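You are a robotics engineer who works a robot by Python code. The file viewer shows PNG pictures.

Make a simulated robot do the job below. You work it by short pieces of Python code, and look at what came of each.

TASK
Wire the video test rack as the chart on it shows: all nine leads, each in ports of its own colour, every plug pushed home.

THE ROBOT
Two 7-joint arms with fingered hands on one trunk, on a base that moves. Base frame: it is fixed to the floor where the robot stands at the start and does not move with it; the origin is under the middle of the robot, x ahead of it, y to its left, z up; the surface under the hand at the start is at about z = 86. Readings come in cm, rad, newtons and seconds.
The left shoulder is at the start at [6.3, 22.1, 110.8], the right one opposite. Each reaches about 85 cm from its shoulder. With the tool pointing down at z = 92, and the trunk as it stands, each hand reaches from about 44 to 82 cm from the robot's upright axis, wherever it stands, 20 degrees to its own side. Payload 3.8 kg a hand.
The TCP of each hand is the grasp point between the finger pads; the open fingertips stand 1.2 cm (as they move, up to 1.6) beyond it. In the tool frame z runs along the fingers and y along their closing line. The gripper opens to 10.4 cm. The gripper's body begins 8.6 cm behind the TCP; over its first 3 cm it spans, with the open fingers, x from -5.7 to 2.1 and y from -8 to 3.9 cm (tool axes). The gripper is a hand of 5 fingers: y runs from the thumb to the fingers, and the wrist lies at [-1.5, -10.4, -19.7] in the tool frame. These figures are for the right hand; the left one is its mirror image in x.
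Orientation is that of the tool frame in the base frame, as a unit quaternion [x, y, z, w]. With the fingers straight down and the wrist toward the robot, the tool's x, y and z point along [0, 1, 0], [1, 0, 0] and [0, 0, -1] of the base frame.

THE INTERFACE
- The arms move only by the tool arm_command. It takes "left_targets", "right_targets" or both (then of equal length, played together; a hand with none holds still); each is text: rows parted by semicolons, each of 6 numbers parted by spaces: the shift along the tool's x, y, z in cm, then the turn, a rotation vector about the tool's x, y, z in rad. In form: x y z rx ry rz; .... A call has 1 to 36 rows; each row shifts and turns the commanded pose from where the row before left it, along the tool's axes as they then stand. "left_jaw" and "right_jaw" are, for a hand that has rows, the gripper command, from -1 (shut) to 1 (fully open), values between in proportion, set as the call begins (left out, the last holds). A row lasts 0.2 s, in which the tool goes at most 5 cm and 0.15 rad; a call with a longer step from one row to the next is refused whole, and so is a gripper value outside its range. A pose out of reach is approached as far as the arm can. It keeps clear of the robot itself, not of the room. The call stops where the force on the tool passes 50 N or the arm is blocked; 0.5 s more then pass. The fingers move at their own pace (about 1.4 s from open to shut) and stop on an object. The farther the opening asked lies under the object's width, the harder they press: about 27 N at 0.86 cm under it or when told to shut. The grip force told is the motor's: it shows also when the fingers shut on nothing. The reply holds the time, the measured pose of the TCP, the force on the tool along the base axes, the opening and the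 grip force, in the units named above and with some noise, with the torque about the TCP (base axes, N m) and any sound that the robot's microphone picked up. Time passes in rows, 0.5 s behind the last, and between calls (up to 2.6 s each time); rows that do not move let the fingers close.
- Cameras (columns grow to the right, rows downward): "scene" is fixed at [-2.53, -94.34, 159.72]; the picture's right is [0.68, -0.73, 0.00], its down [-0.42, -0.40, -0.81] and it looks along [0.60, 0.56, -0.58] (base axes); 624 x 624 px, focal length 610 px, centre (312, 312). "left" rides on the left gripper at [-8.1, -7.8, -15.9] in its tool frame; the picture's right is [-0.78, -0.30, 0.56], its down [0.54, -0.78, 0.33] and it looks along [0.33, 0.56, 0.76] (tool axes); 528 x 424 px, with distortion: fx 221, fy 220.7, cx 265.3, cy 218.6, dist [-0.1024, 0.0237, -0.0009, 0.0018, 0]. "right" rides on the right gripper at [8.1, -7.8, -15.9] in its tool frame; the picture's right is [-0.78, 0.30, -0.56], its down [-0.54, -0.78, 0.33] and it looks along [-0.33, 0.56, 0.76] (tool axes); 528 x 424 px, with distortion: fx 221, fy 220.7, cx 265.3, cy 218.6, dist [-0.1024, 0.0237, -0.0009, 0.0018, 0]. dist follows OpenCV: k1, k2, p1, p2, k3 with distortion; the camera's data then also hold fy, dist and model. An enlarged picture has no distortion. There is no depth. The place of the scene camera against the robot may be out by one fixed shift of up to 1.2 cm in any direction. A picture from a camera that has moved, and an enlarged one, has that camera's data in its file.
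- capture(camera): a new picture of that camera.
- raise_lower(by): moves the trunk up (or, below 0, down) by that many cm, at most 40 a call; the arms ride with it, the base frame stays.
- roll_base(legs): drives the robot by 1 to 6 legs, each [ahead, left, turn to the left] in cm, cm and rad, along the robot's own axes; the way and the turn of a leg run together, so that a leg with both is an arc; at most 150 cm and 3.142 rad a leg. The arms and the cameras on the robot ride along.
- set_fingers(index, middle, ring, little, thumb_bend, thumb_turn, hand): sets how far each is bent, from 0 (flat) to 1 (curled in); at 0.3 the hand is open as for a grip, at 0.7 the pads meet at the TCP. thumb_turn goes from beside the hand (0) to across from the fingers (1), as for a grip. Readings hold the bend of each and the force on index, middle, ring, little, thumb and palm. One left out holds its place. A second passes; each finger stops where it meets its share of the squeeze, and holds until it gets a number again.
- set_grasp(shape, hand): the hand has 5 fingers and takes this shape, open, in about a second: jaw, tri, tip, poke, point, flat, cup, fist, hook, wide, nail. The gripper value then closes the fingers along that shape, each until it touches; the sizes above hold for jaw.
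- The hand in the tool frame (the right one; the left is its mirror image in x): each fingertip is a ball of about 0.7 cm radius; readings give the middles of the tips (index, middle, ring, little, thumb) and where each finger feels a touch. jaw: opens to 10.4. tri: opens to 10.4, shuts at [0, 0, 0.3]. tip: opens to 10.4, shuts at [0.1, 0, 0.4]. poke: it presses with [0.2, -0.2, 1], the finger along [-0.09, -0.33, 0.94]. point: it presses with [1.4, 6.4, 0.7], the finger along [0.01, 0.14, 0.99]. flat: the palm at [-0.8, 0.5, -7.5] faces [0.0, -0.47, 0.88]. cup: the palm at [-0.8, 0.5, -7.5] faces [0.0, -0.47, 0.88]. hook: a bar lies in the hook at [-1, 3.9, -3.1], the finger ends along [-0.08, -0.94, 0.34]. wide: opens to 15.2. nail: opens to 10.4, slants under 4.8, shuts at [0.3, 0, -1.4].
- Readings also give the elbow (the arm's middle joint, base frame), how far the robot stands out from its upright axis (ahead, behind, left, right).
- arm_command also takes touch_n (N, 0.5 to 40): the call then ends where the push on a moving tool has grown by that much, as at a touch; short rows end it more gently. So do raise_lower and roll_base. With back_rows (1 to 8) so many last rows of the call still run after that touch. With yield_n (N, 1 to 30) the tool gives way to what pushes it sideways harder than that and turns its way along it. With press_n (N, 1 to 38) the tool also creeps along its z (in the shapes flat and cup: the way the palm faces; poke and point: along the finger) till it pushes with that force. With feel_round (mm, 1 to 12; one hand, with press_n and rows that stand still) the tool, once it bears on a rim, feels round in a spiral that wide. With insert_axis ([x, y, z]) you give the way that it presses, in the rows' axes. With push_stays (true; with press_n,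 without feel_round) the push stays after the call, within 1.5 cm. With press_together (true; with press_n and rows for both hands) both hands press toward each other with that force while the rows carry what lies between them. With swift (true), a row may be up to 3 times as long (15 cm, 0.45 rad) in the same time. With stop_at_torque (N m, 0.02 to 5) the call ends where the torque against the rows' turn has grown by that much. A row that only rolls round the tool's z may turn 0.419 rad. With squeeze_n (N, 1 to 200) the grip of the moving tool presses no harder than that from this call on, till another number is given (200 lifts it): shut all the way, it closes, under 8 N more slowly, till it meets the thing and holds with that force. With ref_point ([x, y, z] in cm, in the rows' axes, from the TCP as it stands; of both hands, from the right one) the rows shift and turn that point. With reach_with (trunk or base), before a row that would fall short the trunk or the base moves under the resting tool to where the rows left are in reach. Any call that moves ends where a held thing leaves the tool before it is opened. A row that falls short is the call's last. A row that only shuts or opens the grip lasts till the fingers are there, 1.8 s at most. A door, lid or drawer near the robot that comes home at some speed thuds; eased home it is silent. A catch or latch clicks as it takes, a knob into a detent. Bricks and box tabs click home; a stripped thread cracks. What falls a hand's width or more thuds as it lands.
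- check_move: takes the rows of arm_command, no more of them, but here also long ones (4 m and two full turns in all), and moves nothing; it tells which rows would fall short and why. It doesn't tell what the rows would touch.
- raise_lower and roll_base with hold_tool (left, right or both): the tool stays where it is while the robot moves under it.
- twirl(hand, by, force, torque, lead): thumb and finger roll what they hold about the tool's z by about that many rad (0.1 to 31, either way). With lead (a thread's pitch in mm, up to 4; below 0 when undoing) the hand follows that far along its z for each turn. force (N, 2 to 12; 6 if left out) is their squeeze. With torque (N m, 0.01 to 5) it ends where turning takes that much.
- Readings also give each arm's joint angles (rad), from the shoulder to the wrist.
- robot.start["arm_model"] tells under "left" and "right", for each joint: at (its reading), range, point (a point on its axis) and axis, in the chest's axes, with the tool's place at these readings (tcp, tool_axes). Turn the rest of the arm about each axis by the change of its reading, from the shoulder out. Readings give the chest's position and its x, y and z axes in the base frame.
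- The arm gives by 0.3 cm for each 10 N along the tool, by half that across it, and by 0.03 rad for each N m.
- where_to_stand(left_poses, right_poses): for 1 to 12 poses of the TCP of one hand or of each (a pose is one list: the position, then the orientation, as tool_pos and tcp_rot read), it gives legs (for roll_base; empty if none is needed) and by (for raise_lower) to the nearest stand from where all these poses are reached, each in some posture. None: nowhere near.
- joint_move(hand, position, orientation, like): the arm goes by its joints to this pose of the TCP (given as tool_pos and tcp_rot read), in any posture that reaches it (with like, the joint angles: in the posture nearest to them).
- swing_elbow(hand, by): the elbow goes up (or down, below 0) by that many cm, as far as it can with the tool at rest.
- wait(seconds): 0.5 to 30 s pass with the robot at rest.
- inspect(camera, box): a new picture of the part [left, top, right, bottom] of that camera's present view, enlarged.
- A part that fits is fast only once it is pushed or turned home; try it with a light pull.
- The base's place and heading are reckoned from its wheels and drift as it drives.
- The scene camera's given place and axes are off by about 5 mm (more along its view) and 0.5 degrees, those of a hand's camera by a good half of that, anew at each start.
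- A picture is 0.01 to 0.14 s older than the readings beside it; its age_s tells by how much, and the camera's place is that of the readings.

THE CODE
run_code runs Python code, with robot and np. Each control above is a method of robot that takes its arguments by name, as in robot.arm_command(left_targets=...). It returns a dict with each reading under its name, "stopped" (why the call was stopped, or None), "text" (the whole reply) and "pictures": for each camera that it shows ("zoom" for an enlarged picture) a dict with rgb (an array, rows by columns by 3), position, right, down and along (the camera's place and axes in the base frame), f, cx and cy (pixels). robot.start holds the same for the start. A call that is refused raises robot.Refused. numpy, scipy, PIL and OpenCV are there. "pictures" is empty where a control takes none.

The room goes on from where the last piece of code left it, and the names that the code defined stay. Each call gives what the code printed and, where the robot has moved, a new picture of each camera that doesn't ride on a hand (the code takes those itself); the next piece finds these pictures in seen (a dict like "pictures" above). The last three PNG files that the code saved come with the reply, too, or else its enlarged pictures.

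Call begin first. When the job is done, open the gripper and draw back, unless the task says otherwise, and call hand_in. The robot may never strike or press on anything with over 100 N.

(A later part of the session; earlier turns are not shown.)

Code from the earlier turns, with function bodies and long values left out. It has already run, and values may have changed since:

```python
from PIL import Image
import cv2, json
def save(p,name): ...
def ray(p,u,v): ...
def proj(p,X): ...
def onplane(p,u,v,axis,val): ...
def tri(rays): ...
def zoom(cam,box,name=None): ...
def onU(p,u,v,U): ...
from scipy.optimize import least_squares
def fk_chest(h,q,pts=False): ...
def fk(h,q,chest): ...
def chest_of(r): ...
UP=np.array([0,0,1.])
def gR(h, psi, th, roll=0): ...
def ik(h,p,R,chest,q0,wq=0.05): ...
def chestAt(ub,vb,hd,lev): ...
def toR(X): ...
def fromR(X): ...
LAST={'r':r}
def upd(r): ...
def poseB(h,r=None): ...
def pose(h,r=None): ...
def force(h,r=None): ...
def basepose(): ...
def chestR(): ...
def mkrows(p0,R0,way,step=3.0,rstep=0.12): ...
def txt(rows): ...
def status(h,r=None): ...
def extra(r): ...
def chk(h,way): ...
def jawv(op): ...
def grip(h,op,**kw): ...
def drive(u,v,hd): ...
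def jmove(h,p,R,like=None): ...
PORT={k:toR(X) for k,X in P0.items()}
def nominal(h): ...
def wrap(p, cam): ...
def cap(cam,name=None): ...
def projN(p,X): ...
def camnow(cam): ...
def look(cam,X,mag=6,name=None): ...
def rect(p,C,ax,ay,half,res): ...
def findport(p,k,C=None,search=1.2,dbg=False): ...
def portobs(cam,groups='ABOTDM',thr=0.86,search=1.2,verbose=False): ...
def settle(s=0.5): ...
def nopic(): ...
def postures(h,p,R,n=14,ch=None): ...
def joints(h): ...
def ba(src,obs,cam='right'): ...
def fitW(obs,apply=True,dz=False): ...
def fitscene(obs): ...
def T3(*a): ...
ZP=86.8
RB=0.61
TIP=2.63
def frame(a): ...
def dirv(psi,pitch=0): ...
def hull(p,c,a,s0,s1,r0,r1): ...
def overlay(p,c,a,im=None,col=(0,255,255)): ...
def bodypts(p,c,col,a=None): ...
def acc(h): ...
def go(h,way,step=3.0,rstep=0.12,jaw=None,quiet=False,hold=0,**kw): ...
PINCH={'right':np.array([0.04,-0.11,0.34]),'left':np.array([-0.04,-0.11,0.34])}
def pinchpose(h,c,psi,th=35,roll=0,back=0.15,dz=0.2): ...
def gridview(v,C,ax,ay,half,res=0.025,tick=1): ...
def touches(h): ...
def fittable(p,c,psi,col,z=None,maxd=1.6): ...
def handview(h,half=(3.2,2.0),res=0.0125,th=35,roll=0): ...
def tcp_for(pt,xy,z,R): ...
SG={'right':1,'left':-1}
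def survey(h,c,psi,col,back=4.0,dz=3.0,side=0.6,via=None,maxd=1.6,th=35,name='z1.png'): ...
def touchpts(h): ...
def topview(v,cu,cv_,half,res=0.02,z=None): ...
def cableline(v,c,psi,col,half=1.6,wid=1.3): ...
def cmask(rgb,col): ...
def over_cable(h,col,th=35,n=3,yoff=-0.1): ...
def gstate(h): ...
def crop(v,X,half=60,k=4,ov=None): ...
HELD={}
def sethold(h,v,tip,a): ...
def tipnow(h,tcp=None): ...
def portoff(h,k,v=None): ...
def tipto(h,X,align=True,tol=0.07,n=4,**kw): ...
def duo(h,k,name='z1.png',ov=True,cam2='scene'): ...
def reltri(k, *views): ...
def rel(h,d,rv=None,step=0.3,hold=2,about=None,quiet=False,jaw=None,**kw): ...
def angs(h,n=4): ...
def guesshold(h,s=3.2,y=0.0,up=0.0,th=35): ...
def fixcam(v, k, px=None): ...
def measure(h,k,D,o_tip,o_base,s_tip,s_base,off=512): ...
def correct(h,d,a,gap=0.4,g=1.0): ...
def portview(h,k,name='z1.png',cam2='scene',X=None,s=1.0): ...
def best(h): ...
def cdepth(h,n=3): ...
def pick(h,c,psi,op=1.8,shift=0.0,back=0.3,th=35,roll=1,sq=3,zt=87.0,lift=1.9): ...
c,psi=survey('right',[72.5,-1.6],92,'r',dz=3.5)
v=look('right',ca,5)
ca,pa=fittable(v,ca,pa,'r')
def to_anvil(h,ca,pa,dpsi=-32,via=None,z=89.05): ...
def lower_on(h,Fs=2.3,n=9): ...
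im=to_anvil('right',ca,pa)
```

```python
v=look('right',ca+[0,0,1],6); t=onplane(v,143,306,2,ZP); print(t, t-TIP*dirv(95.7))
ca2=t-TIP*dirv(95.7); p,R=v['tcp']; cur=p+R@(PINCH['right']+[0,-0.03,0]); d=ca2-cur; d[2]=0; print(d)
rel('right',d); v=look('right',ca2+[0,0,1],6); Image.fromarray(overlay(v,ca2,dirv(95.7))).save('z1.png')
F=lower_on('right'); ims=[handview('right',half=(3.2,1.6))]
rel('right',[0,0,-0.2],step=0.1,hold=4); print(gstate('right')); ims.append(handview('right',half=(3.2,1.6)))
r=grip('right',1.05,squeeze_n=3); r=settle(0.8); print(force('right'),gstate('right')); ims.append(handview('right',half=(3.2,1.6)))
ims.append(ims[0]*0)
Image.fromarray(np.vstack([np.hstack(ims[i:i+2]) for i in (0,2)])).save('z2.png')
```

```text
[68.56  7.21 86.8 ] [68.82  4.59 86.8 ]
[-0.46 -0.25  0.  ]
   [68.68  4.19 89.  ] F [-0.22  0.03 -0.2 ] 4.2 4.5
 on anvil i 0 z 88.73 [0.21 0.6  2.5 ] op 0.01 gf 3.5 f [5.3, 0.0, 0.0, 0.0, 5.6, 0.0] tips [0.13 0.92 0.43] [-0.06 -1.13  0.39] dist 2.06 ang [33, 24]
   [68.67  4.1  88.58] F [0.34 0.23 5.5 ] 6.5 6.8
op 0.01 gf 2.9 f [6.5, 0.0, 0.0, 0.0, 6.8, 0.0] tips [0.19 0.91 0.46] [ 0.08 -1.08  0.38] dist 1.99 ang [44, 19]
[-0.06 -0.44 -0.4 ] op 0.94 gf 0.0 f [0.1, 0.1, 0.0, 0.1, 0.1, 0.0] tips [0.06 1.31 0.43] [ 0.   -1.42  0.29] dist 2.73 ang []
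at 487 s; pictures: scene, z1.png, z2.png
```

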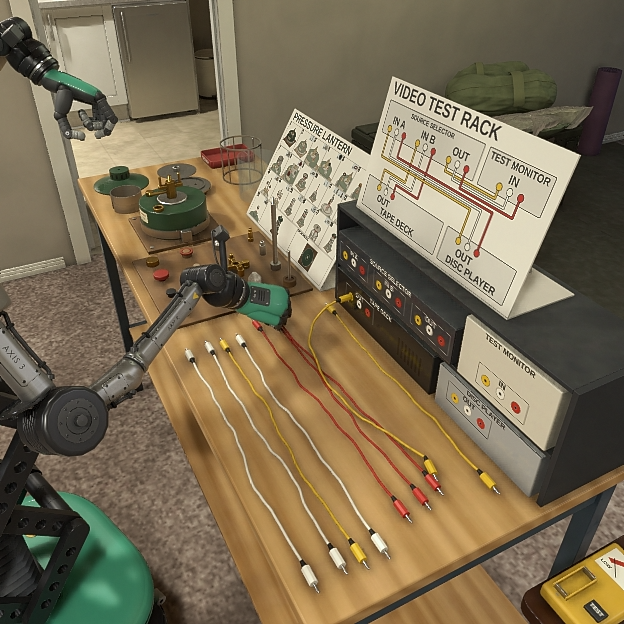

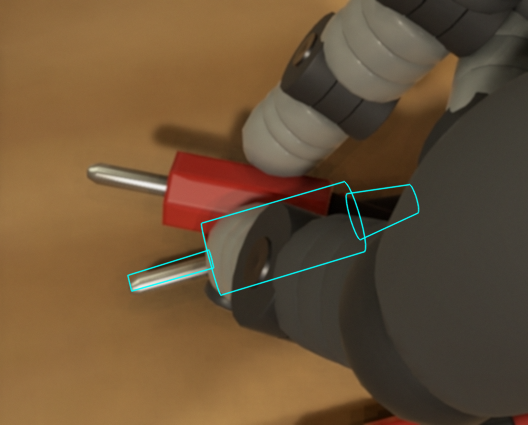

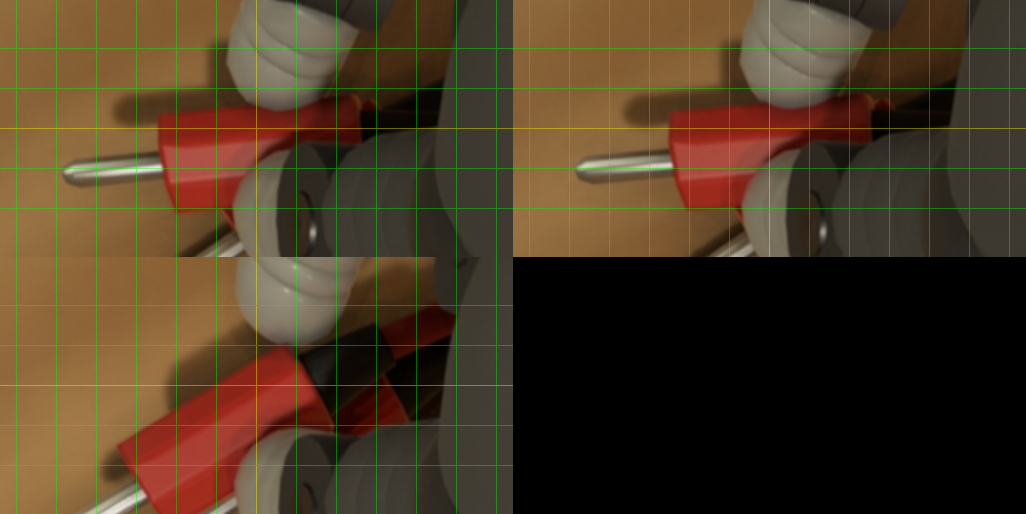

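```python
r=grip('right',1.9); rel('right',[0,0,2.5],step=0.4)
r=go('right',[([68.5,-1,91.5],gR('right',85,35))],hold=3)
v=look('right',[69,5,ZP],4); Image.fromarray(topview(v,69,4,(6,5),0.02)).save('z1.png')
v2=look('left',[69,5,ZP],6,'z2.png')
```

```text
[68.68  4.28 90.92] F [-0.19  0.25  1.1 ] 0.1 0.0
right p [68.46 -1.06 91.36] F [0.95 0.01 0.4 ] op 1.54 gf 0.1 stop None err [-0.04 -0.06 -0.14] 0.27
at 491 s; pictures: scene, z1.png, z2.png
```

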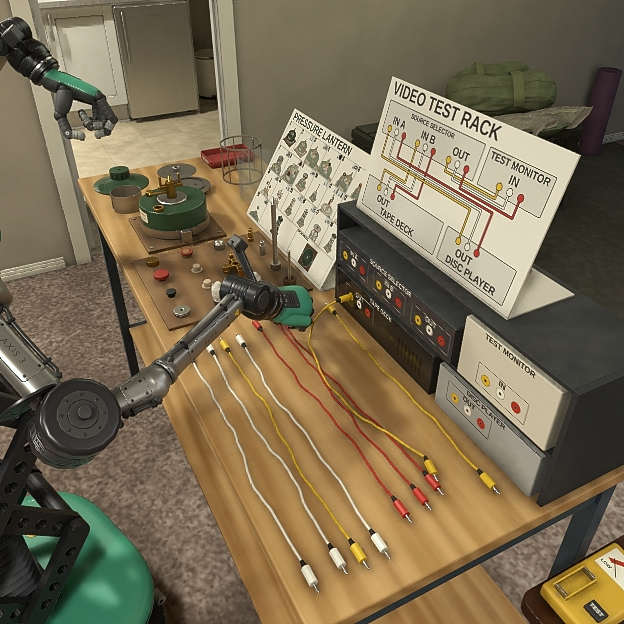

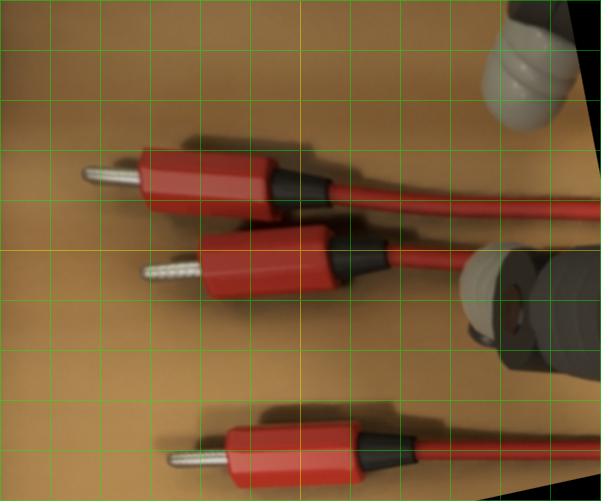

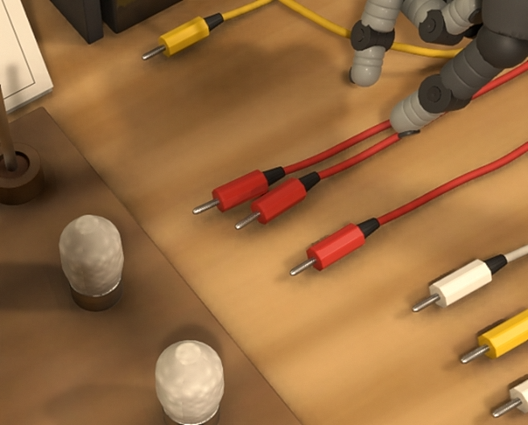

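```python
r=grip('right',2.2); r=settle(0.5)
R=gR('right',60,35,-1); th_=np.array(LAST['r']['right_fingertips'][4]); print(th_)
p=tcp_for(th_,[69.1,8.05],87.5,R)
r=go('right',[(p+[0,0,3],R)],hold=2,quiet=True)
r=go('right',[(p+[0,0,1.6],R)],hold=2,quiet=True)
r=go('right',[(p,R)],step=0.3,touch_n=2,hold=1); print(touches('right'))
if not r['stopped']:
    r=rel('right',[3.2,-1.3,0],step=0.4,touch_n=3,hold=1); print(touches('right'))
rel('right',[-0.3,0,3],step=0.6)
r=go('right',[([71,0,91.5],gR('right',75,35))],hold=3,quiet=True)
v=look('right',[71,5,ZP],4); Image.fromarray(topview(v,70,4,(6,5),0.02)).save('z1.png')
```

```text
[-0.02 -1.88  0.3 ]
right p [70.8   7.04 87.58] F [ 0.38  0.13 -0.2 ] op 1.86 gf 0.1 stop None err [0.16 0.06 0.08] 0.12
[]
   [73.78  5.56 87.64] F [-0.44  0.06 -0.5 ] 0.0 0.1
[]
   [73.45  5.63 90.51] F [-0.33  0.63  0.  ] 0.0 0.1
at 501 s; pictures: scene, z1.png
```

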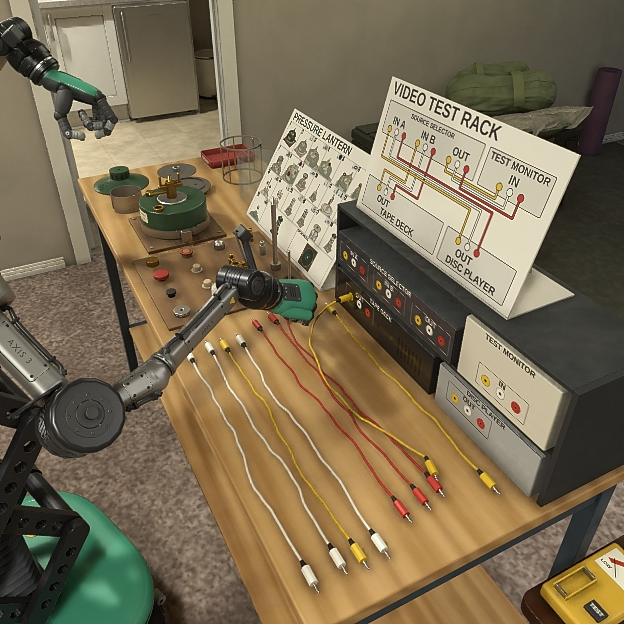

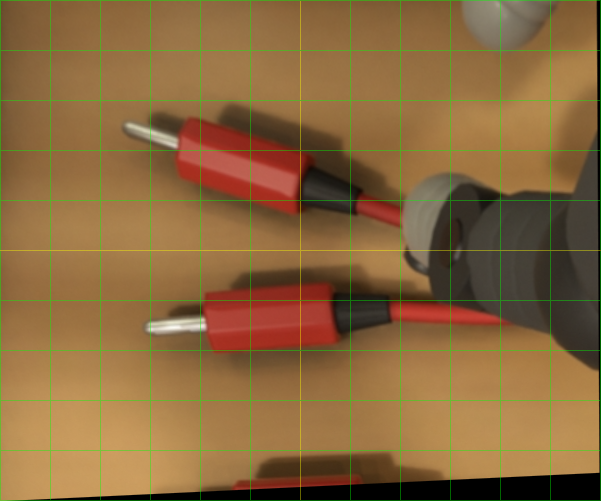

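```python
ca,pa=fittable(v,[68.7,4.5],93,'r'); c,psi=fittable(v,[71.7,5.1],71,'r')
def down(h,c,psi,op=1.7,shift=0.0,back=0.3,th=35,roll=1,zt=87.0):
    p,R=pinchpose(h,c,psi,th,roll*SG[h],back=back); p[2]=zt; p=p+shift*R[:,1]
    r=go(h,[(np.r_[p[:2],acc(h)[0][2]],R),(p+[0,0,2.0],R)],jaw=jawv(op),hold=3,quiet=True)
    if r['stopped']: raise RuntimeError('stopped')
    r=go(h,[(p+[0,0,0.8],R)],step=0.4,touch_n=2.5,hold=1,quiet=True)
    if not r['stopped']: r=go(h,[(p,R)],step=0.2,touch_n=4,hold=3,quiet=True)
    z=acc(h)[0][2]; print(' down z %.2f'%z,force(h),LAST['r'][h+'_finger forces'])
    if z>zt+0.55:
        Image.fromarray(handview(h,th=th)).save('z2.png'); raise RuntimeError('stopped high %s'%touches(h))
down('right',c,psi,op=1.6,shift=0.08); ims=[handview('right',half=(3.2,1.6))]
for op in (1.0,0.85,0.7):
    r=grip('right',op,squeeze_n=3); r=settle(1.0); print(op,force('right'),gstate('right')); ims.append(handview('right',half=(3.2,1.6)))
    if op!=0.7: r=grip('right',1.7); settle(0.5)
Image.fromarray(np.vstack([np.hstack(ims[i:i+2]) for i in (0,2)])).save('z2.png')
```

```text
plug r [68.66  4.54 86.8 ] psi 95.1 res 0.031
plug r [72.44  5.06 86.8 ] psi 73.6 res 0.109
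  ! ["stopped in row 6 (right hand): the force on the tool changed by as much as was asked; the commanded pose now lies on the row's line, as far along as the tool got"]
 down z 87.19 [-0.5  -0.39  1.5 ] [0.2, 0.0, 0.0, 0.1, 0.8, 0.0]
1.0 [ 0.16 -0.16  0.  ] op 1.19 gf 3.2 f [1.8, 0.0, 0.0, 0.0, 1.7, 0.0] tips [0.22 1.14 0.35] [ 0.03 -1.17  0.2 ] dist 2.32 ang [30, 23]
0.85 [-0.28 -0.1   0.1 ] op 1.71 gf 3.2 f [0.5, 0.0, 0.1, 0.0, 0.6, 0.0] tips [0.14 1.13 0.23] [-0.02 -1.21  0.26] dist 2.35 ang [31, 14]
0.7 [0.25 0.19 1.3 ] op 0.85 gf 3.0 f [2.4, 0.0, 0.0, 0.0, 2.6, 0.0] tips [0.17 1.2  0.47] [-0.07 -1.1   0.33] dist 2.32 ang [10, 12]
at 513 s; pictures: scene, z2.png
```

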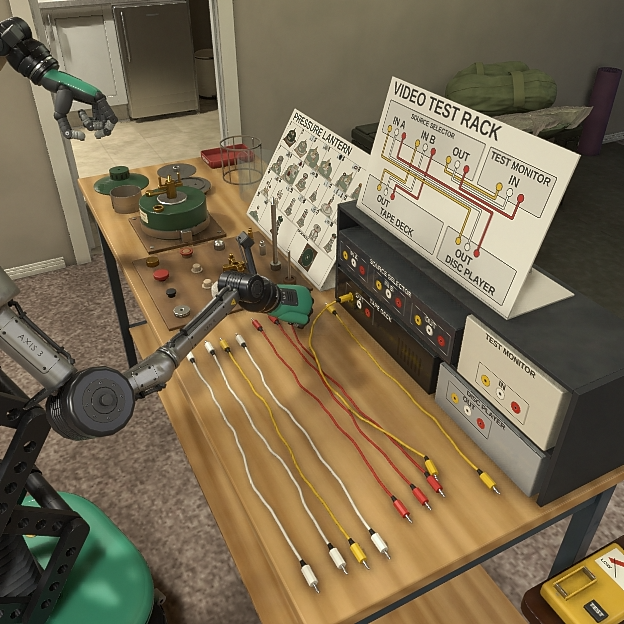

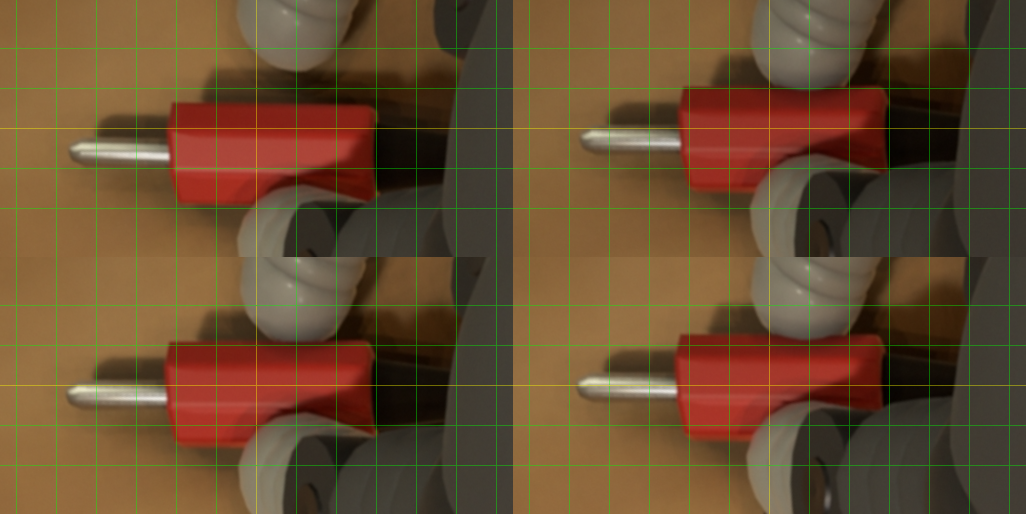

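```python
def fittable(p,c,psi,col,z=None,maxd=1.6,maxres=0.05):
    z=ZP if z is None else z; cp=np.array([c[0],c[1],z])
    pts,cen,sc=bodypts(p,cp,col)
    if pts is None: raise RuntimeError('no plug found')
    c0=onplane(p,cen[0],cen[1],2,z)
    if np.linalg.norm(c0-cp)>maxd: raise RuntimeError('plug too far from guess %s'%c0)
    def f(x):
        E=hull(p,np.array([c0[0]+x[0],c0[1]+x[1],z]),dirv(psi+40*x[2]),-1.25,1.25,RB,RB)[1]; return (pts@E[:,:2].T+E[:,2]).max(1)/sc
    def run(d):
        s=least_squares(f,[0,0,d],loss='soft_l1',f_scale=0.1,bounds=([-.4,-.4,-1.3],[.4,.4,1.3]),diff_step=None)
        return least_squares(f,s.x,loss='cauchy',f_scale=0.05,bounds=([-.45,-.45,-1.4],[.45,.45,1.4]))
    s=min((run(d) for d in (-.6,0.01,.6)),key=lambda s:s.cost)
    c=np.array([c0[0]+s.x[0],c0[1]+s.x[1],z]); res=np.median(np.abs(s.fun)); ps=psi+40*s.x[2]; print('plug',col,c,'psi %.1f'%ps,'res %.3f'%res)
    if res>maxres:
        im=overlay(p,c,dirv(ps)); im[pts[:,1].astype(int),pts[:,0].astype(int)]=(0,255,0); Image.fromarray(im).save('z1.png'); raise RuntimeError('poor fit')
    return c,ps
try: fittable(v,[71.7,5.1],71,'r')
except Exception as e: print(e)
rel('right',[0,0,1.9],step=0.5); print(gstate('right'))
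im=to_anvil('right',ca,pa,dpsi=-25); Image.fromarray(im).save('z3.png')
```

```text
plug r [72.44  5.06 86.8 ] psi 73.6 res 0.109
poor fit
   [72.46  4.36 89.12] F [-0.61  0.84 -0.1 ] 2.1 2.2
op 0.85 gf 3.1 f [2.1, 0.0, 0.0, 0.0, 2.2, 0.1] tips [0.17 1.2  0.47] [-0.07 -1.1   0.33] dist 2.32 ang [10, 12]
 over anvil [-0.1  -0.04  0.04] op 0.85 gf 3.2 f [2.0, 0.0, 0.0, 0.0, 2.1, 0.1] tips [0.17 1.2  0.47] [-0.07 -1.1   0.33] dist 2.32 ang [21, 19]
at 518 s; pictures: scene, z1.png, z3.png
```

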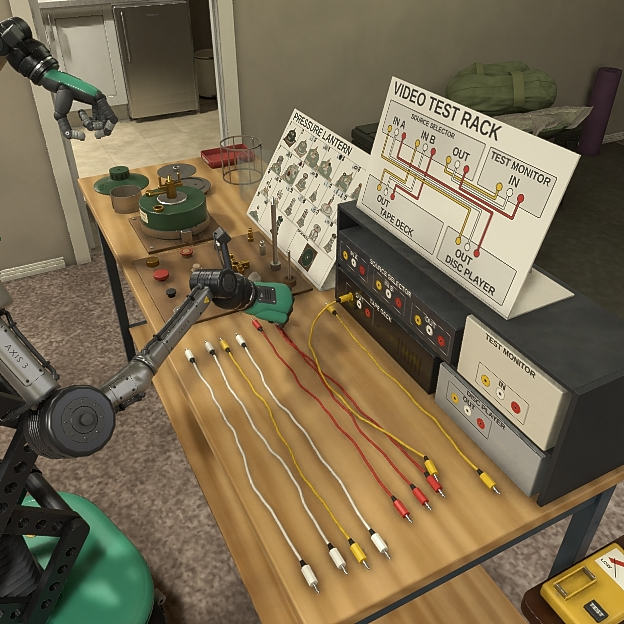

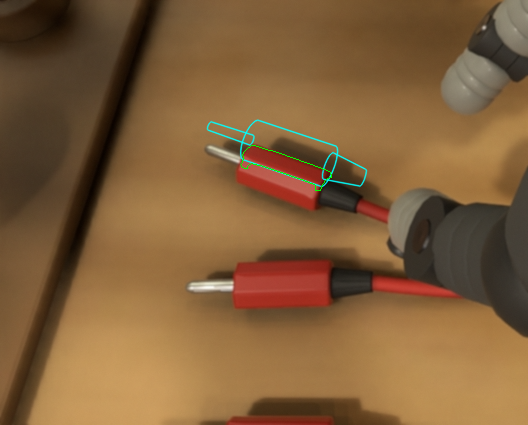

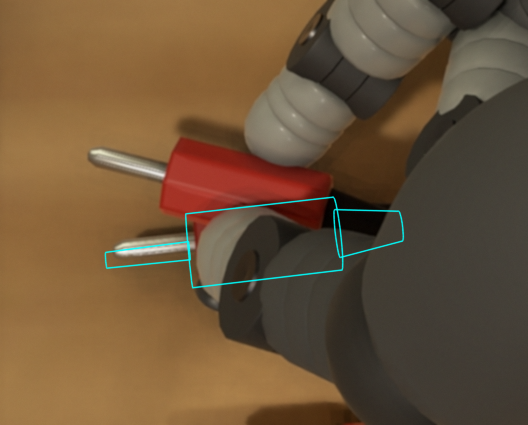

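```python
def cmask(rgb,col):
    f=cv2.GaussianBlur(rgb.astype(np.float32),(0,0),1.0)+1; R_,G_,B_=f[...,0],f[...,1],f[...,2]
    if col=='y': return ((B_/G_<0.39)&(G_/R_>0.56)&(R_>60))|((B_/G_<0.5)&(G_/R_>0.765)&(R_>150))
    if col=='r': return ((G_/R_<0.48)|((G_/R_<0.68)&((G_-B_)/R_<0.13)))&(R_>60)
    return (B_/R_>0.6)&(R_>120)
def bodypts(p,c,col,a=None):
    sc=p['f']/((np.array(c)-p['position'])@p['along']); m=cmask(p['rgb'],col).astype(np.uint8)
    E=lambda x: cv2.getStructuringElement(cv2.MORPH_ELLIPSE,(max(3,int(x*sc)|1),)*2)
    m=cv2.morphologyEx(m,cv2.MORPH_OPEN,np.ones((3,3),np.uint8))
    m=cv2.morphologyEx(m,cv2.MORPH_CLOSE,E(0.5)); mo=cv2.morphologyEx(m,cv2.MORPH_OPEN,E(0.6))
    n,lab,st,cen=cv2.connectedComponentsWithStats(mo); uv=projN(p,c); best=None
    for i in range(1,n):
        if not 0.5<st[i,4]/sc**2<6: continue
        d=np.linalg.norm(cen[i]-uv)
        if best is None or d<best[0]: best=(d,i)
    if best is None: return None,None,sc
    mm=cv2.dilate((lab==best[1]).astype(np.uint8),E(0.3))&m
    cs=cv2.findContours(mm,cv2.RETR_EXTERNAL,cv2.CHAIN_APPROX_NONE)[0]; return max(cs,key=len)[:,0,:].astype(float),cen[best[1]],sc
fittable(v,[71.7,5.1],71,'r')
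def pinfind(v,tip,psi,wid=0.55):
    a=dirv(psi); b=np.cross(UP,a); im,X,_=rect(v,np.array(tip)-0.15*a,a,b,(0.7,wid),0.015); f=cv2.GaussianBlur(im.astype(np.float32),(0,0),1.5)+1
    ratio=f[...,2]/f[...,0]; bg=np.median(ratio); m=(ratio>bg+0.14).astype(np.uint8); m=cv2.morphologyEx(m,cv2.MORPH_OPEN,np.ones((5,5),np.uint8))
    n,lab,st,cen=cv2.connectedComponentsWithStats(m); cand=[i for i in range(1,n) if st[i,4]>150 and st[i,3]<32]
    if not cand: return None
    i=min(cand,key=lambda i:abs(cen[i][1]-im.shape[0]/2)); P=X[lab==i]; s=P@a; e=s.max()
    q=P[(s<e-0.12)&(s>e-0.5)].mean(0); return q+(e+0.03-q@a)*a
def align_anvil(h,ca,pa,name='z1.png'):
    for it in range(2):
        v=look(h,ca+[0,0,1],6); t=pinfind(v,ca+TIP*dirv(pa),pa)
        if t is None: save(v,name); raise RuntimeError('no anvil pin')
        c2=t-TIP*dirv(pa); p,R=v['tcp']; d=c2-(p+R@(PINCH[h]+[0,0.0,0])); d[2]=0; print(' anvil off',d)
        if np.linalg.norm(d)<0.13: break
        rel(h,d,quiet=True)
    Image.fromarray(overlay(v,c2,dirv(pa))).save(name)
align_anvil('right',ca,pa)
F=lower_on('right'); ims=[handview('right',half=(3.2,1.6))]
for i in range(5):
    r=rel('right',[0,0,-0.08],step=0.08,hold=5,quiet=True); cd=cdepth('right',2); print(i,force('right'),gstate('right'),cd); ims.append(handview('right',half=(3.2,1.6)))
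    if cd is None or cd<0.27 or force('right')[2]>9: break
while len(ims)<6: ims.append(ims[0]*0)
Image.fromarray(np.vstack([np.hstack(ims[i:i+2]) for i in (0,2,4)])).save('z2.png')
```

```text
plug r [71.7   5.17 86.8 ] psi 72.5 res 0.029
 anvil off [ 0.27 -0.03  0.  ]
 anvil off [-0.06 -0.05  0.  ]
 on anvil i 3 z 88.36 [1.1  0.18 2.7 ] op 0.90 gf 3.1 f [3.2, 0.1, 0.1, 0.0, 3.3, 0.0] tips [0.17 1.2  0.47] [ 0.07 -1.12  0.23] dist 2.33 ang [19, 23]
0 [0.53 0.61 4.4 ] op 0.90 gf 2.9 f [3.3, 0.0, 0.0, 0.1, 3.6, 0.0] tips [0.17 1.2  0.47] [ 0.07 -1.12  0.23] dist 2.33 ang [19, 25] 0.40704999999999997
1 [ 0.03 -0.09  6.5 ] op 0.90 gf 3.1 f [3.9, 0.2, 0.1, 0.0, 4.0, 0.0] tips [0.17 1.2  0.47] [ 0.07 -1.12  0.23] dist 2.33 ang [9, 17] 0.371175
2 [0.56 0.51 5.7 ] op 0.90 gf 2.7 f [3.9, 0.0, 0.0, 0.1, 4.1, 0.1] tips [0.17 1.2  0.47] [ 0.07 -1.12  0.23] dist 2.33 ang [15, 21] 0.40927250000000004
3 [0.92 0.11 6.5 ] op 0.91 gf 3.5 f [4.5, 0.0, 0.0, 0.1, 4.3, 0.0] tips [0.17 1.2  0.47] [ 0.07 -1.12  0.23] dist 2.33 ang [10, 19] 0.352345
4 [ 0.77 -1.    6.6 ] op 0.92 gf 2.7 f [4.0, 0.0, 0.0, 0.1, 4.7, 0.0] tips [0.17 1.2  0.47] [ 0.07 -1.12  0.23] dist 2.33 ang [4, 8] 0.255255
at 536 s; pictures: scene, z1.png, z2.png
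```

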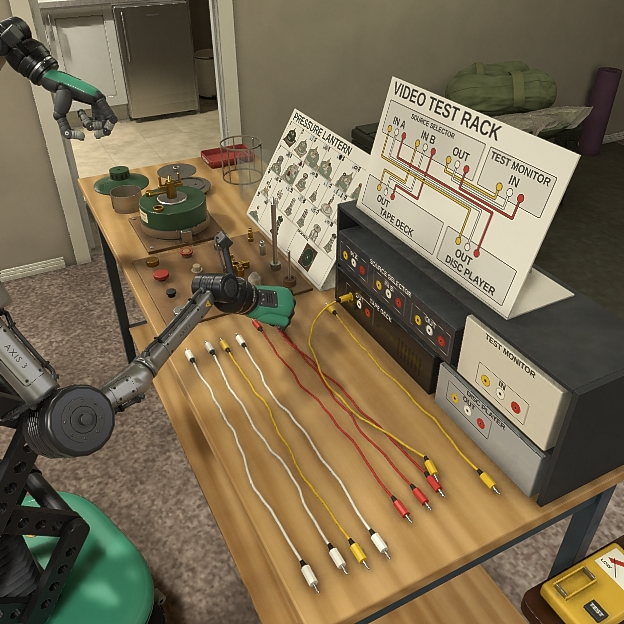

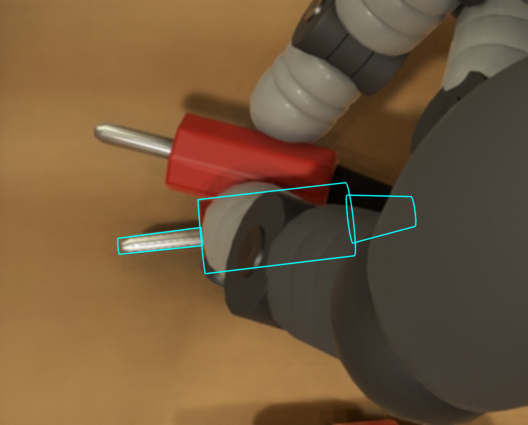

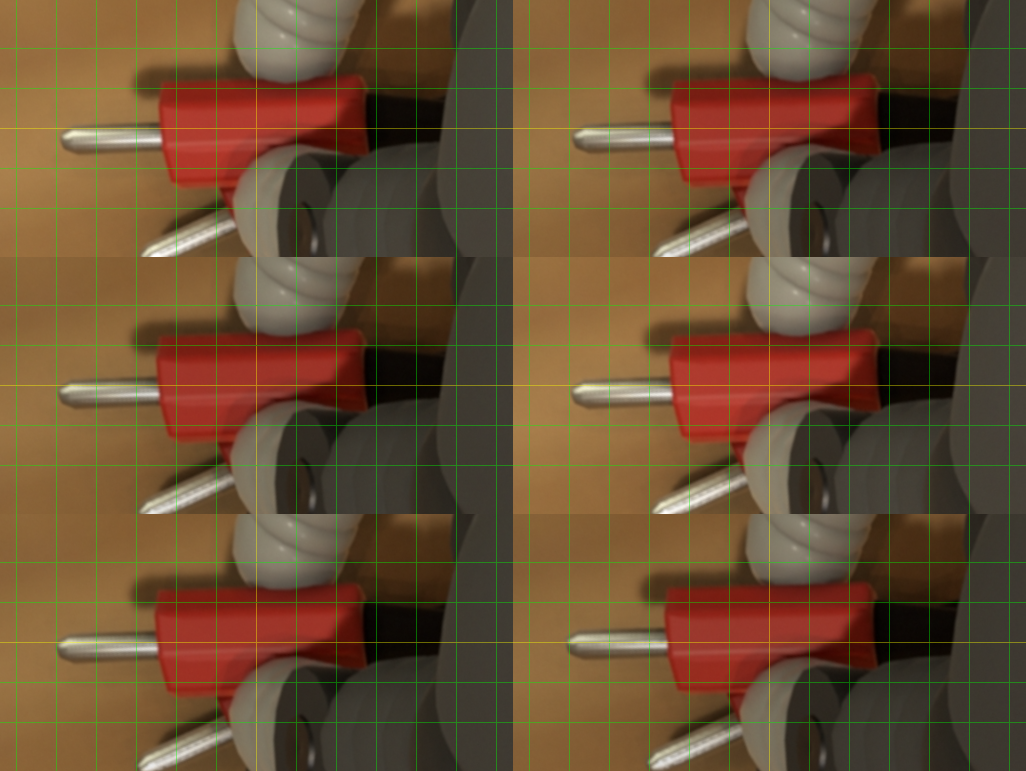

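```python
r=rel('right',[0,0,-0.05],step=0.08,hold=5); print(gstate('right'),cdepth('right',2))
r=rel('right',[0,0,1.0],step=0.2,hold=2); print(gstate('right'),cdepth('right',3)); ims=[handview('right',half=(3.2,1.6))]
r=grip('right',0.3,squeeze_n=6); r=settle(0.6); print(gstate('right'),cdepth('right',3)); ims.append(handview('right',half=(3.2,1.6)))
Image.fromarray(np.hstack(ims)).save('z2.png')
```

```text
[68.8   4.24 87.94] F [1.26 0.02 5.2 ] 4.0 3.7
op 0.91 gf 3.3 f [4.0, 0.0, 0.1, 0.0, 3.7, 0.0] tips [0.17 1.2  0.47] [ 0.07 -1.12  0.23] dist 2.33 ang [-5, 6] 0.24993500000000002
   [68.86  4.23 88.86] F [0.38 0.13 0.3 ] 3.0 2.9
op 0.88 gf 2.7 f [3.0, 0.0, 0.1, 0.0, 2.9, 0.0] tips [0.17 1.2  0.47] [-0.01 -1.04  0.33] dist 2.25 ang [0, -12] 0.22924999999999998
op 0.88 gf 3.2 f [2.9, 0.0, 0.0, 0.1, 2.9, 0.0] tips [0.17 1.2  0.47] [-0.01 -1.04  0.33] dist 2.25 ang [3, -6] 0.22229666666666664
at 544 s; pictures: scene, z2.png
```

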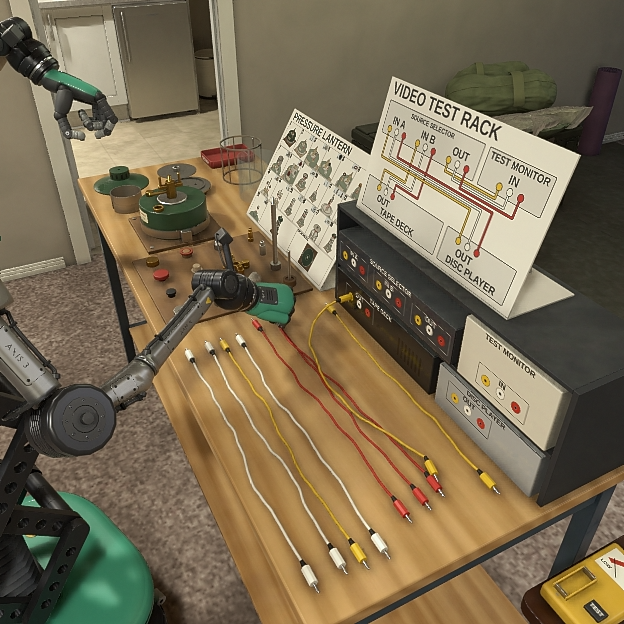

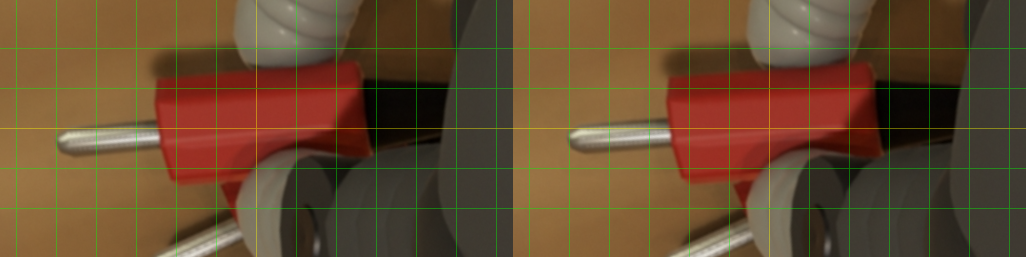

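```python
def prepos(h,k,via,gap=1.3,th=35):
    guesshold(h,3.0,-0.05,0.2); R=gR(h,0,th); p=PORT[k]-[gap,0,0]-R@HELD[h][0]
    r=go(h,list(via)+[(p-[1.0,0,-0.3],R),(p,R)],step=0.7,rstep=0.05,hold=3); print(gstate(h))
    if r['stopped']: raise RuntimeError('stopped')
def duo(h,k,name='z1.png',ov=True,cam2='scene'):
    t,a=tipnow(h); X=0.5*(t-1.2*a+PORT[k])
    v1=look(h,X,6); v2=look(cam2,X,6); t,a=tipnow(h,v1['tcp'])
    c1=crop(v1,X,128,2); c2=crop(v2,X,64,4)
    ims=[c['rgb'].copy() for c in (c1,c2)]
    Image.fromarray(np.hstack(ims)).save(name); return c1,c2,v1,v2
prepos('right','Tr',[([70,3,92],gR('right',60,35)),([74,-3,93],gR('right',25,35))])
D=duo('right','Tr')
```

```text
right p [79.25 -7.62 90.86] F [ 0.48 -0.47  0.6 ] op 0.89 gf 3.3 stop None err [ 0.07 -0.06 -0.14] 0.34
op 0.89 gf 3.3 f [2.7, 0.0, 0.0, 0.0, 2.9, 0.0] tips [0.17 1.2  0.47] [ 0.09 -1.18  0.36] dist 2.38 ang [0, -3]
at 551 s; pictures: scene, z1.png
```

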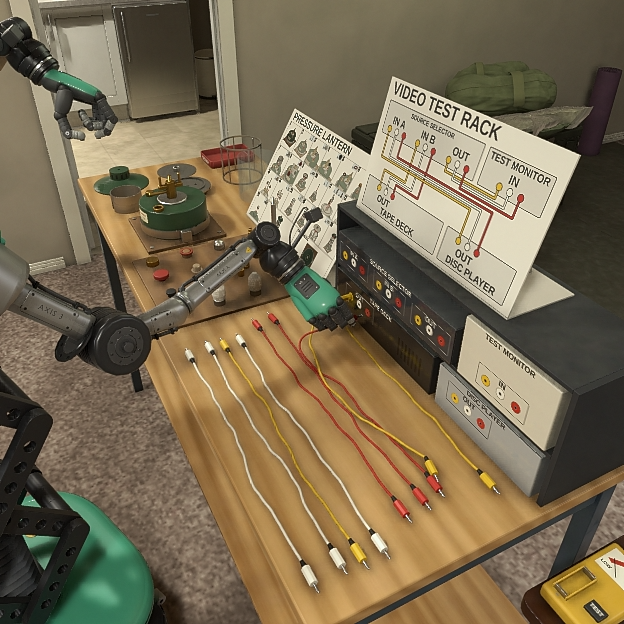

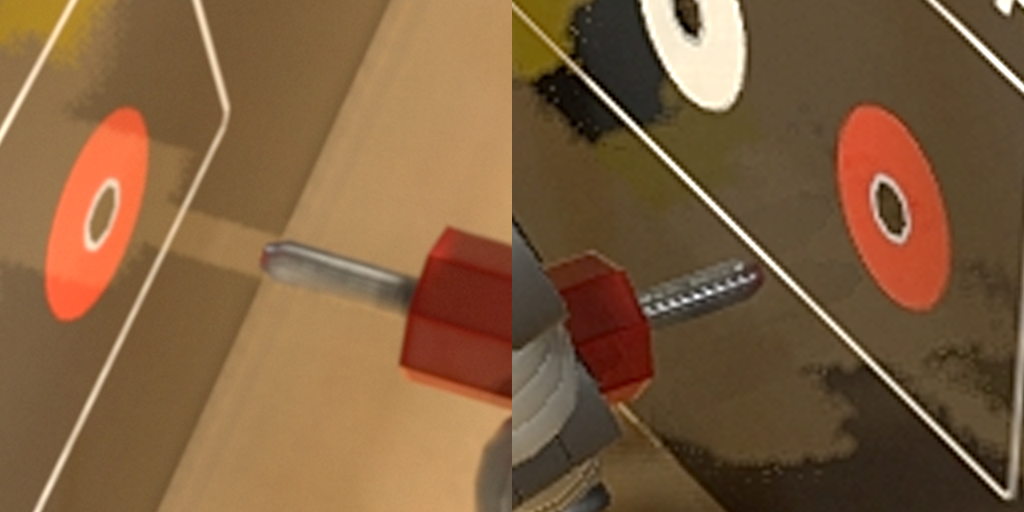

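```python
TPL={}
def aim(h,k,D,o_tip,o_base,s_tip,s_base,gap=0.35,cam2='scene'):
    d,a=measure(h,k,D,o_tip,o_base,s_tip,s_base)
    t,a0=tipnow(h,D[2]['tcp']); old=[]
    for c,tp,bp in ((D[0],o_tip,o_base),(D[1],(s_tip[0]-512,s_tip[1]),(s_base[0]-512,s_base[1]))):
        tp=np.array(tp,float); bp=np.array(bp,float); q=np.round(bp+0.05*(bp-tp)).astype(int); w=int(0.42*np.linalg.norm(tp-bp))
        old.append((c['rgb'][max(0,q[1]-w):q[1]+w,max(0,q[0]-w):q[0]+w].copy(),tp-[max(0,q[0]-w),max(0,q[1]-w)],projN(c,t)-projN(c,t-1.3*a0),bp-tp))
    TPL[h]=old
    if abs(a[0])<0.94: raise RuntimeError('plug badly skewed')
    correct(h,d,a,gap=gap+0.25); return refine(h,k,gap,cam2)
def refine(h,k,gap=0.35,cam2='scene',move=True):
    D=duo(h,k,cam2=cam2); t,a=tipnow(h,D[2]['tcp']); px=[]; ims=[]
    for c,(T,off,vec,bt) in zip(D[:2],TPL[h]):
        m=cv2.matchTemplate(c['rgb'],T,cv2.TM_CCOEFF_NORMED); dv=projN(c,t)-projN(c,t-1.3*a)-vec; pr=projN(c,t)-off-dv
        yy,xx=np.mgrid[:m.shape[0],:m.shape[1]]; m[np.hypot(xx-pr[0],yy-pr[1])>60]=-1
        i,j=np.unravel_index(np.argmax(m),m.shape); p=np.array([j,i])+off+dv; px.append((p,m[i,j]))
        im=c['rgb'].copy(); cv2.circle(im,tuple(int(round(x)) for x in p),2,(0,255,255),-1); ims.append(im)
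    Image.fromarray(np.hstack(ims)[90:420]).save('z1.png')
    s1=fixcam(D[2],k); s2=fixcam(D[3],k); r1=ray(D[0],*px[0][0]); r2=ray(D[1],*px[1][0])
    tip,e=tri([(r1[0]+s1,r1[1]),(r2[0]+s2,r2[1])]); d=tip-PORT[k]; print('refined tip-hole',d,'miss %.2f'%e[0],'match',np.round([p[1] for p in px],2))
    if min(p[1] for p in px)<0.55 or e[0]>0.08 or np.hypot(d[1],d[2])>0.45: raise RuntimeError('refine doubtful')
    if move: rel(h,np.array([-gap,0,0])-d,step=0.15,quiet=True)
    return d
def heard(r): return [e for e in extra(r) if e.startswith('heard')]
def enter(h,k,gap=0.35,depth=0.8):
    grip(h,0.3,squeeze_n=6); s=-gap
    while s<depth-0.01:
        st=min(0.2,depth-s); F=force(h); lat=np.clip(0.04*F,-0.06,0.06)*(np.abs(F)>1.2)*(s>0.3)
        r=rel(h,[st,lat[1],lat[2]],step=0.07,hold=4,touch_n=3,quiet=True); s+=st; F=force(h); print('  depth %.2f'%s,F,r[h+'_finger forces'][0],r[h+'_finger forces'][4])
        if r['stopped'] or F[0]<-2.5: break
    print(gstate(h),cdepth(h,2)); portview(h,k,'z2.png'); return s
aim('right','Tr',D,(261,257),(412,298),(765,273),(645,312))
s=enter('right','Tr')
```

```text
tip-hole [-1.29 -0.11 -0.17] miss 0.02 yaw 0.9 pitch -0.3 camfix [-0.09 -0.03 -0.02] [-0. -0. -0.]
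in tool (array([ 2.62, -0.14,  1.93]), array([ 0.81, -0.02,  0.58]))
   [79.79 -7.54 90.97] F [-0.17  0.47 -0.4 ] 2.6 2.9
refined tip-hole [-0.61 -0.01  0.02] miss 0.00 match [0.97 0.83]
  depth -0.15 [0.61 1.27 0.6 ] 2.7 2.8
  depth 0.05 [ 0.26 -0.75  0.4 ] 2.8 2.8
  depth 0.25 [ 0.23 -0.34  0.6 ] 2.8 2.8
  depth 0.45 [-1.43  0.45  0.4 ] 2.8 3.0
  depth 0.65 [-2.32  0.88 -0.3 ] 5.3 5.7
  depth 0.80 [-4.02  0.29  0.8 ] 5.4 5.5
op 0.94 gf 6.4 f [5.4, 0.0, 0.1, 0.1, 5.5, 0.0] tips [0.09 1.14 0.25] [-0.05 -1.1   0.27] dist 2.24 ang [15, -5] 0.2665425
at 565 s; pictures: scene, z1.png, z2.png
```

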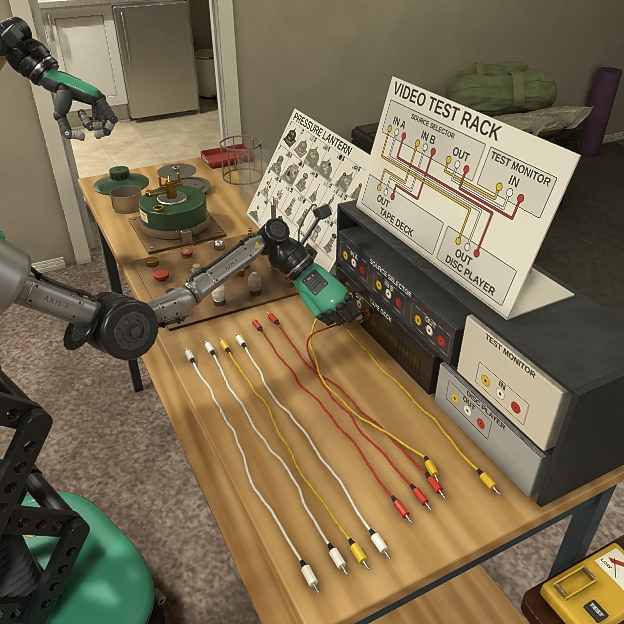

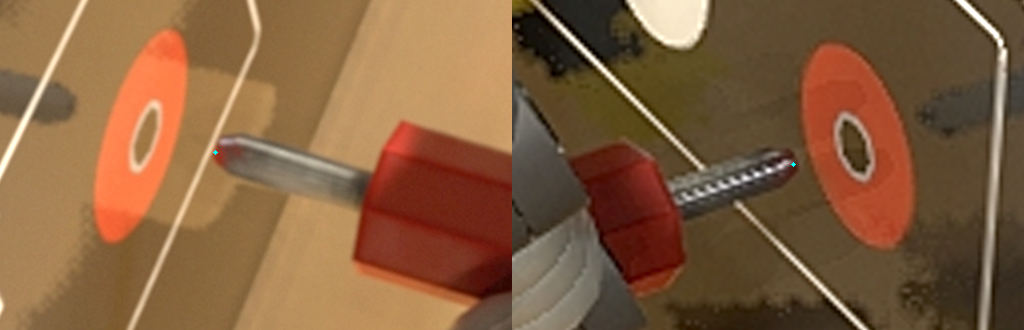

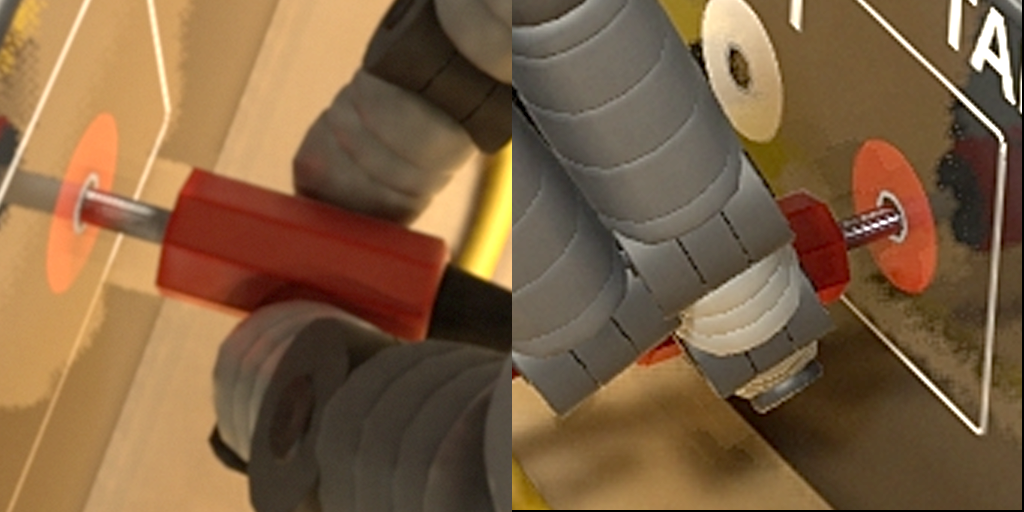

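```python
def cd1(h):
    T=touchpts(h); dn=np.array([-SG[h]*.574,0,.819]); return float((np.array([T[0],T[4]])@dn).mean()) if T[0] and T[4] else None
def home(h,k,sq=12,n=14,Fmax=17):
    r=grip(h,0,squeeze_n=sq); snap=bool(heard(r))
    for i in range(n):
        if snap: break
        F=force(h); lat=np.clip(0.03*F,-0.08,0.08)*(np.abs(F)>1.2)
        r=rel(h,[0.15,lat[1],lat[2]],step=0.06,hold=4,touch_n=10,quiet=True); F=force(h); cd=cd1(h); snap=any('snap' in e for e in heard(r))
        print('  ',F,r[h+'_finger forces'][0],r[h+'_finger forces'][4],None if cd is None else round(cd,2))
        if r['stopped'] or F[0]<-Fmax or np.hypot(F[1],F[2])>5 or cd is None or abs(cd-0.2)>0.28: break
    if snap and force(h)[0]>-9: rel(h,[0.15,0,0],step=0.06,hold=4)
    portview(h,k,'z2.png'); return snap
def letgo(h,k,op=1.75,back=None):
    F=force(h); rel(h,[0.035*F[0],0,0],step=0.12,hold=3,quiet=True)
    r=grip(h,op,squeeze_n=3); r=settle(0.6); print(' open',force(h),r[h+'_finger forces'])
    r=rel(h,[-0.9,0,1.8],step=0.4,touch_n=3,quiet=True)
    if r['stopped']: raise RuntimeError('touch on leaving')
    rel(h,[-3.5,0,1.8] if back is None else back,step=1,quiet=True); portview(h,k,'z3.png')
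if home('right','Tr'): letgo('right','Tr')
```

```text
[-3.05  0.84 -1.  ] 10.9 11.1 0.25
   [-5.11  0.96 -0.3 ] 11.1 11.5 0.23
   [-6.8   1.86 -0.3 ] 11.3 11.4 0.25
   [-8.26  0.28 -0.4 ] 11.7 11.4 0.23
   [-8.72 -0.51 -0.3 ] 11.1 10.8 0.22
   [-12.     0.98  -0.1 ] 10.9 11.3 0.18
  ! ['heard: snap']
   [-8.83  0.09  0.5 ] 11.1 10.9 0.14
   [82.13 -7.57 91.02] F [-10.18   0.03   0.2 ] 11.1 11.0
 open [-0.16  0.16  0.  ] [0.0, 0.0, 0.0, 0.0, 0.1, 0.0]
at 584 s; pictures: scene, z2.png, z3.png
```

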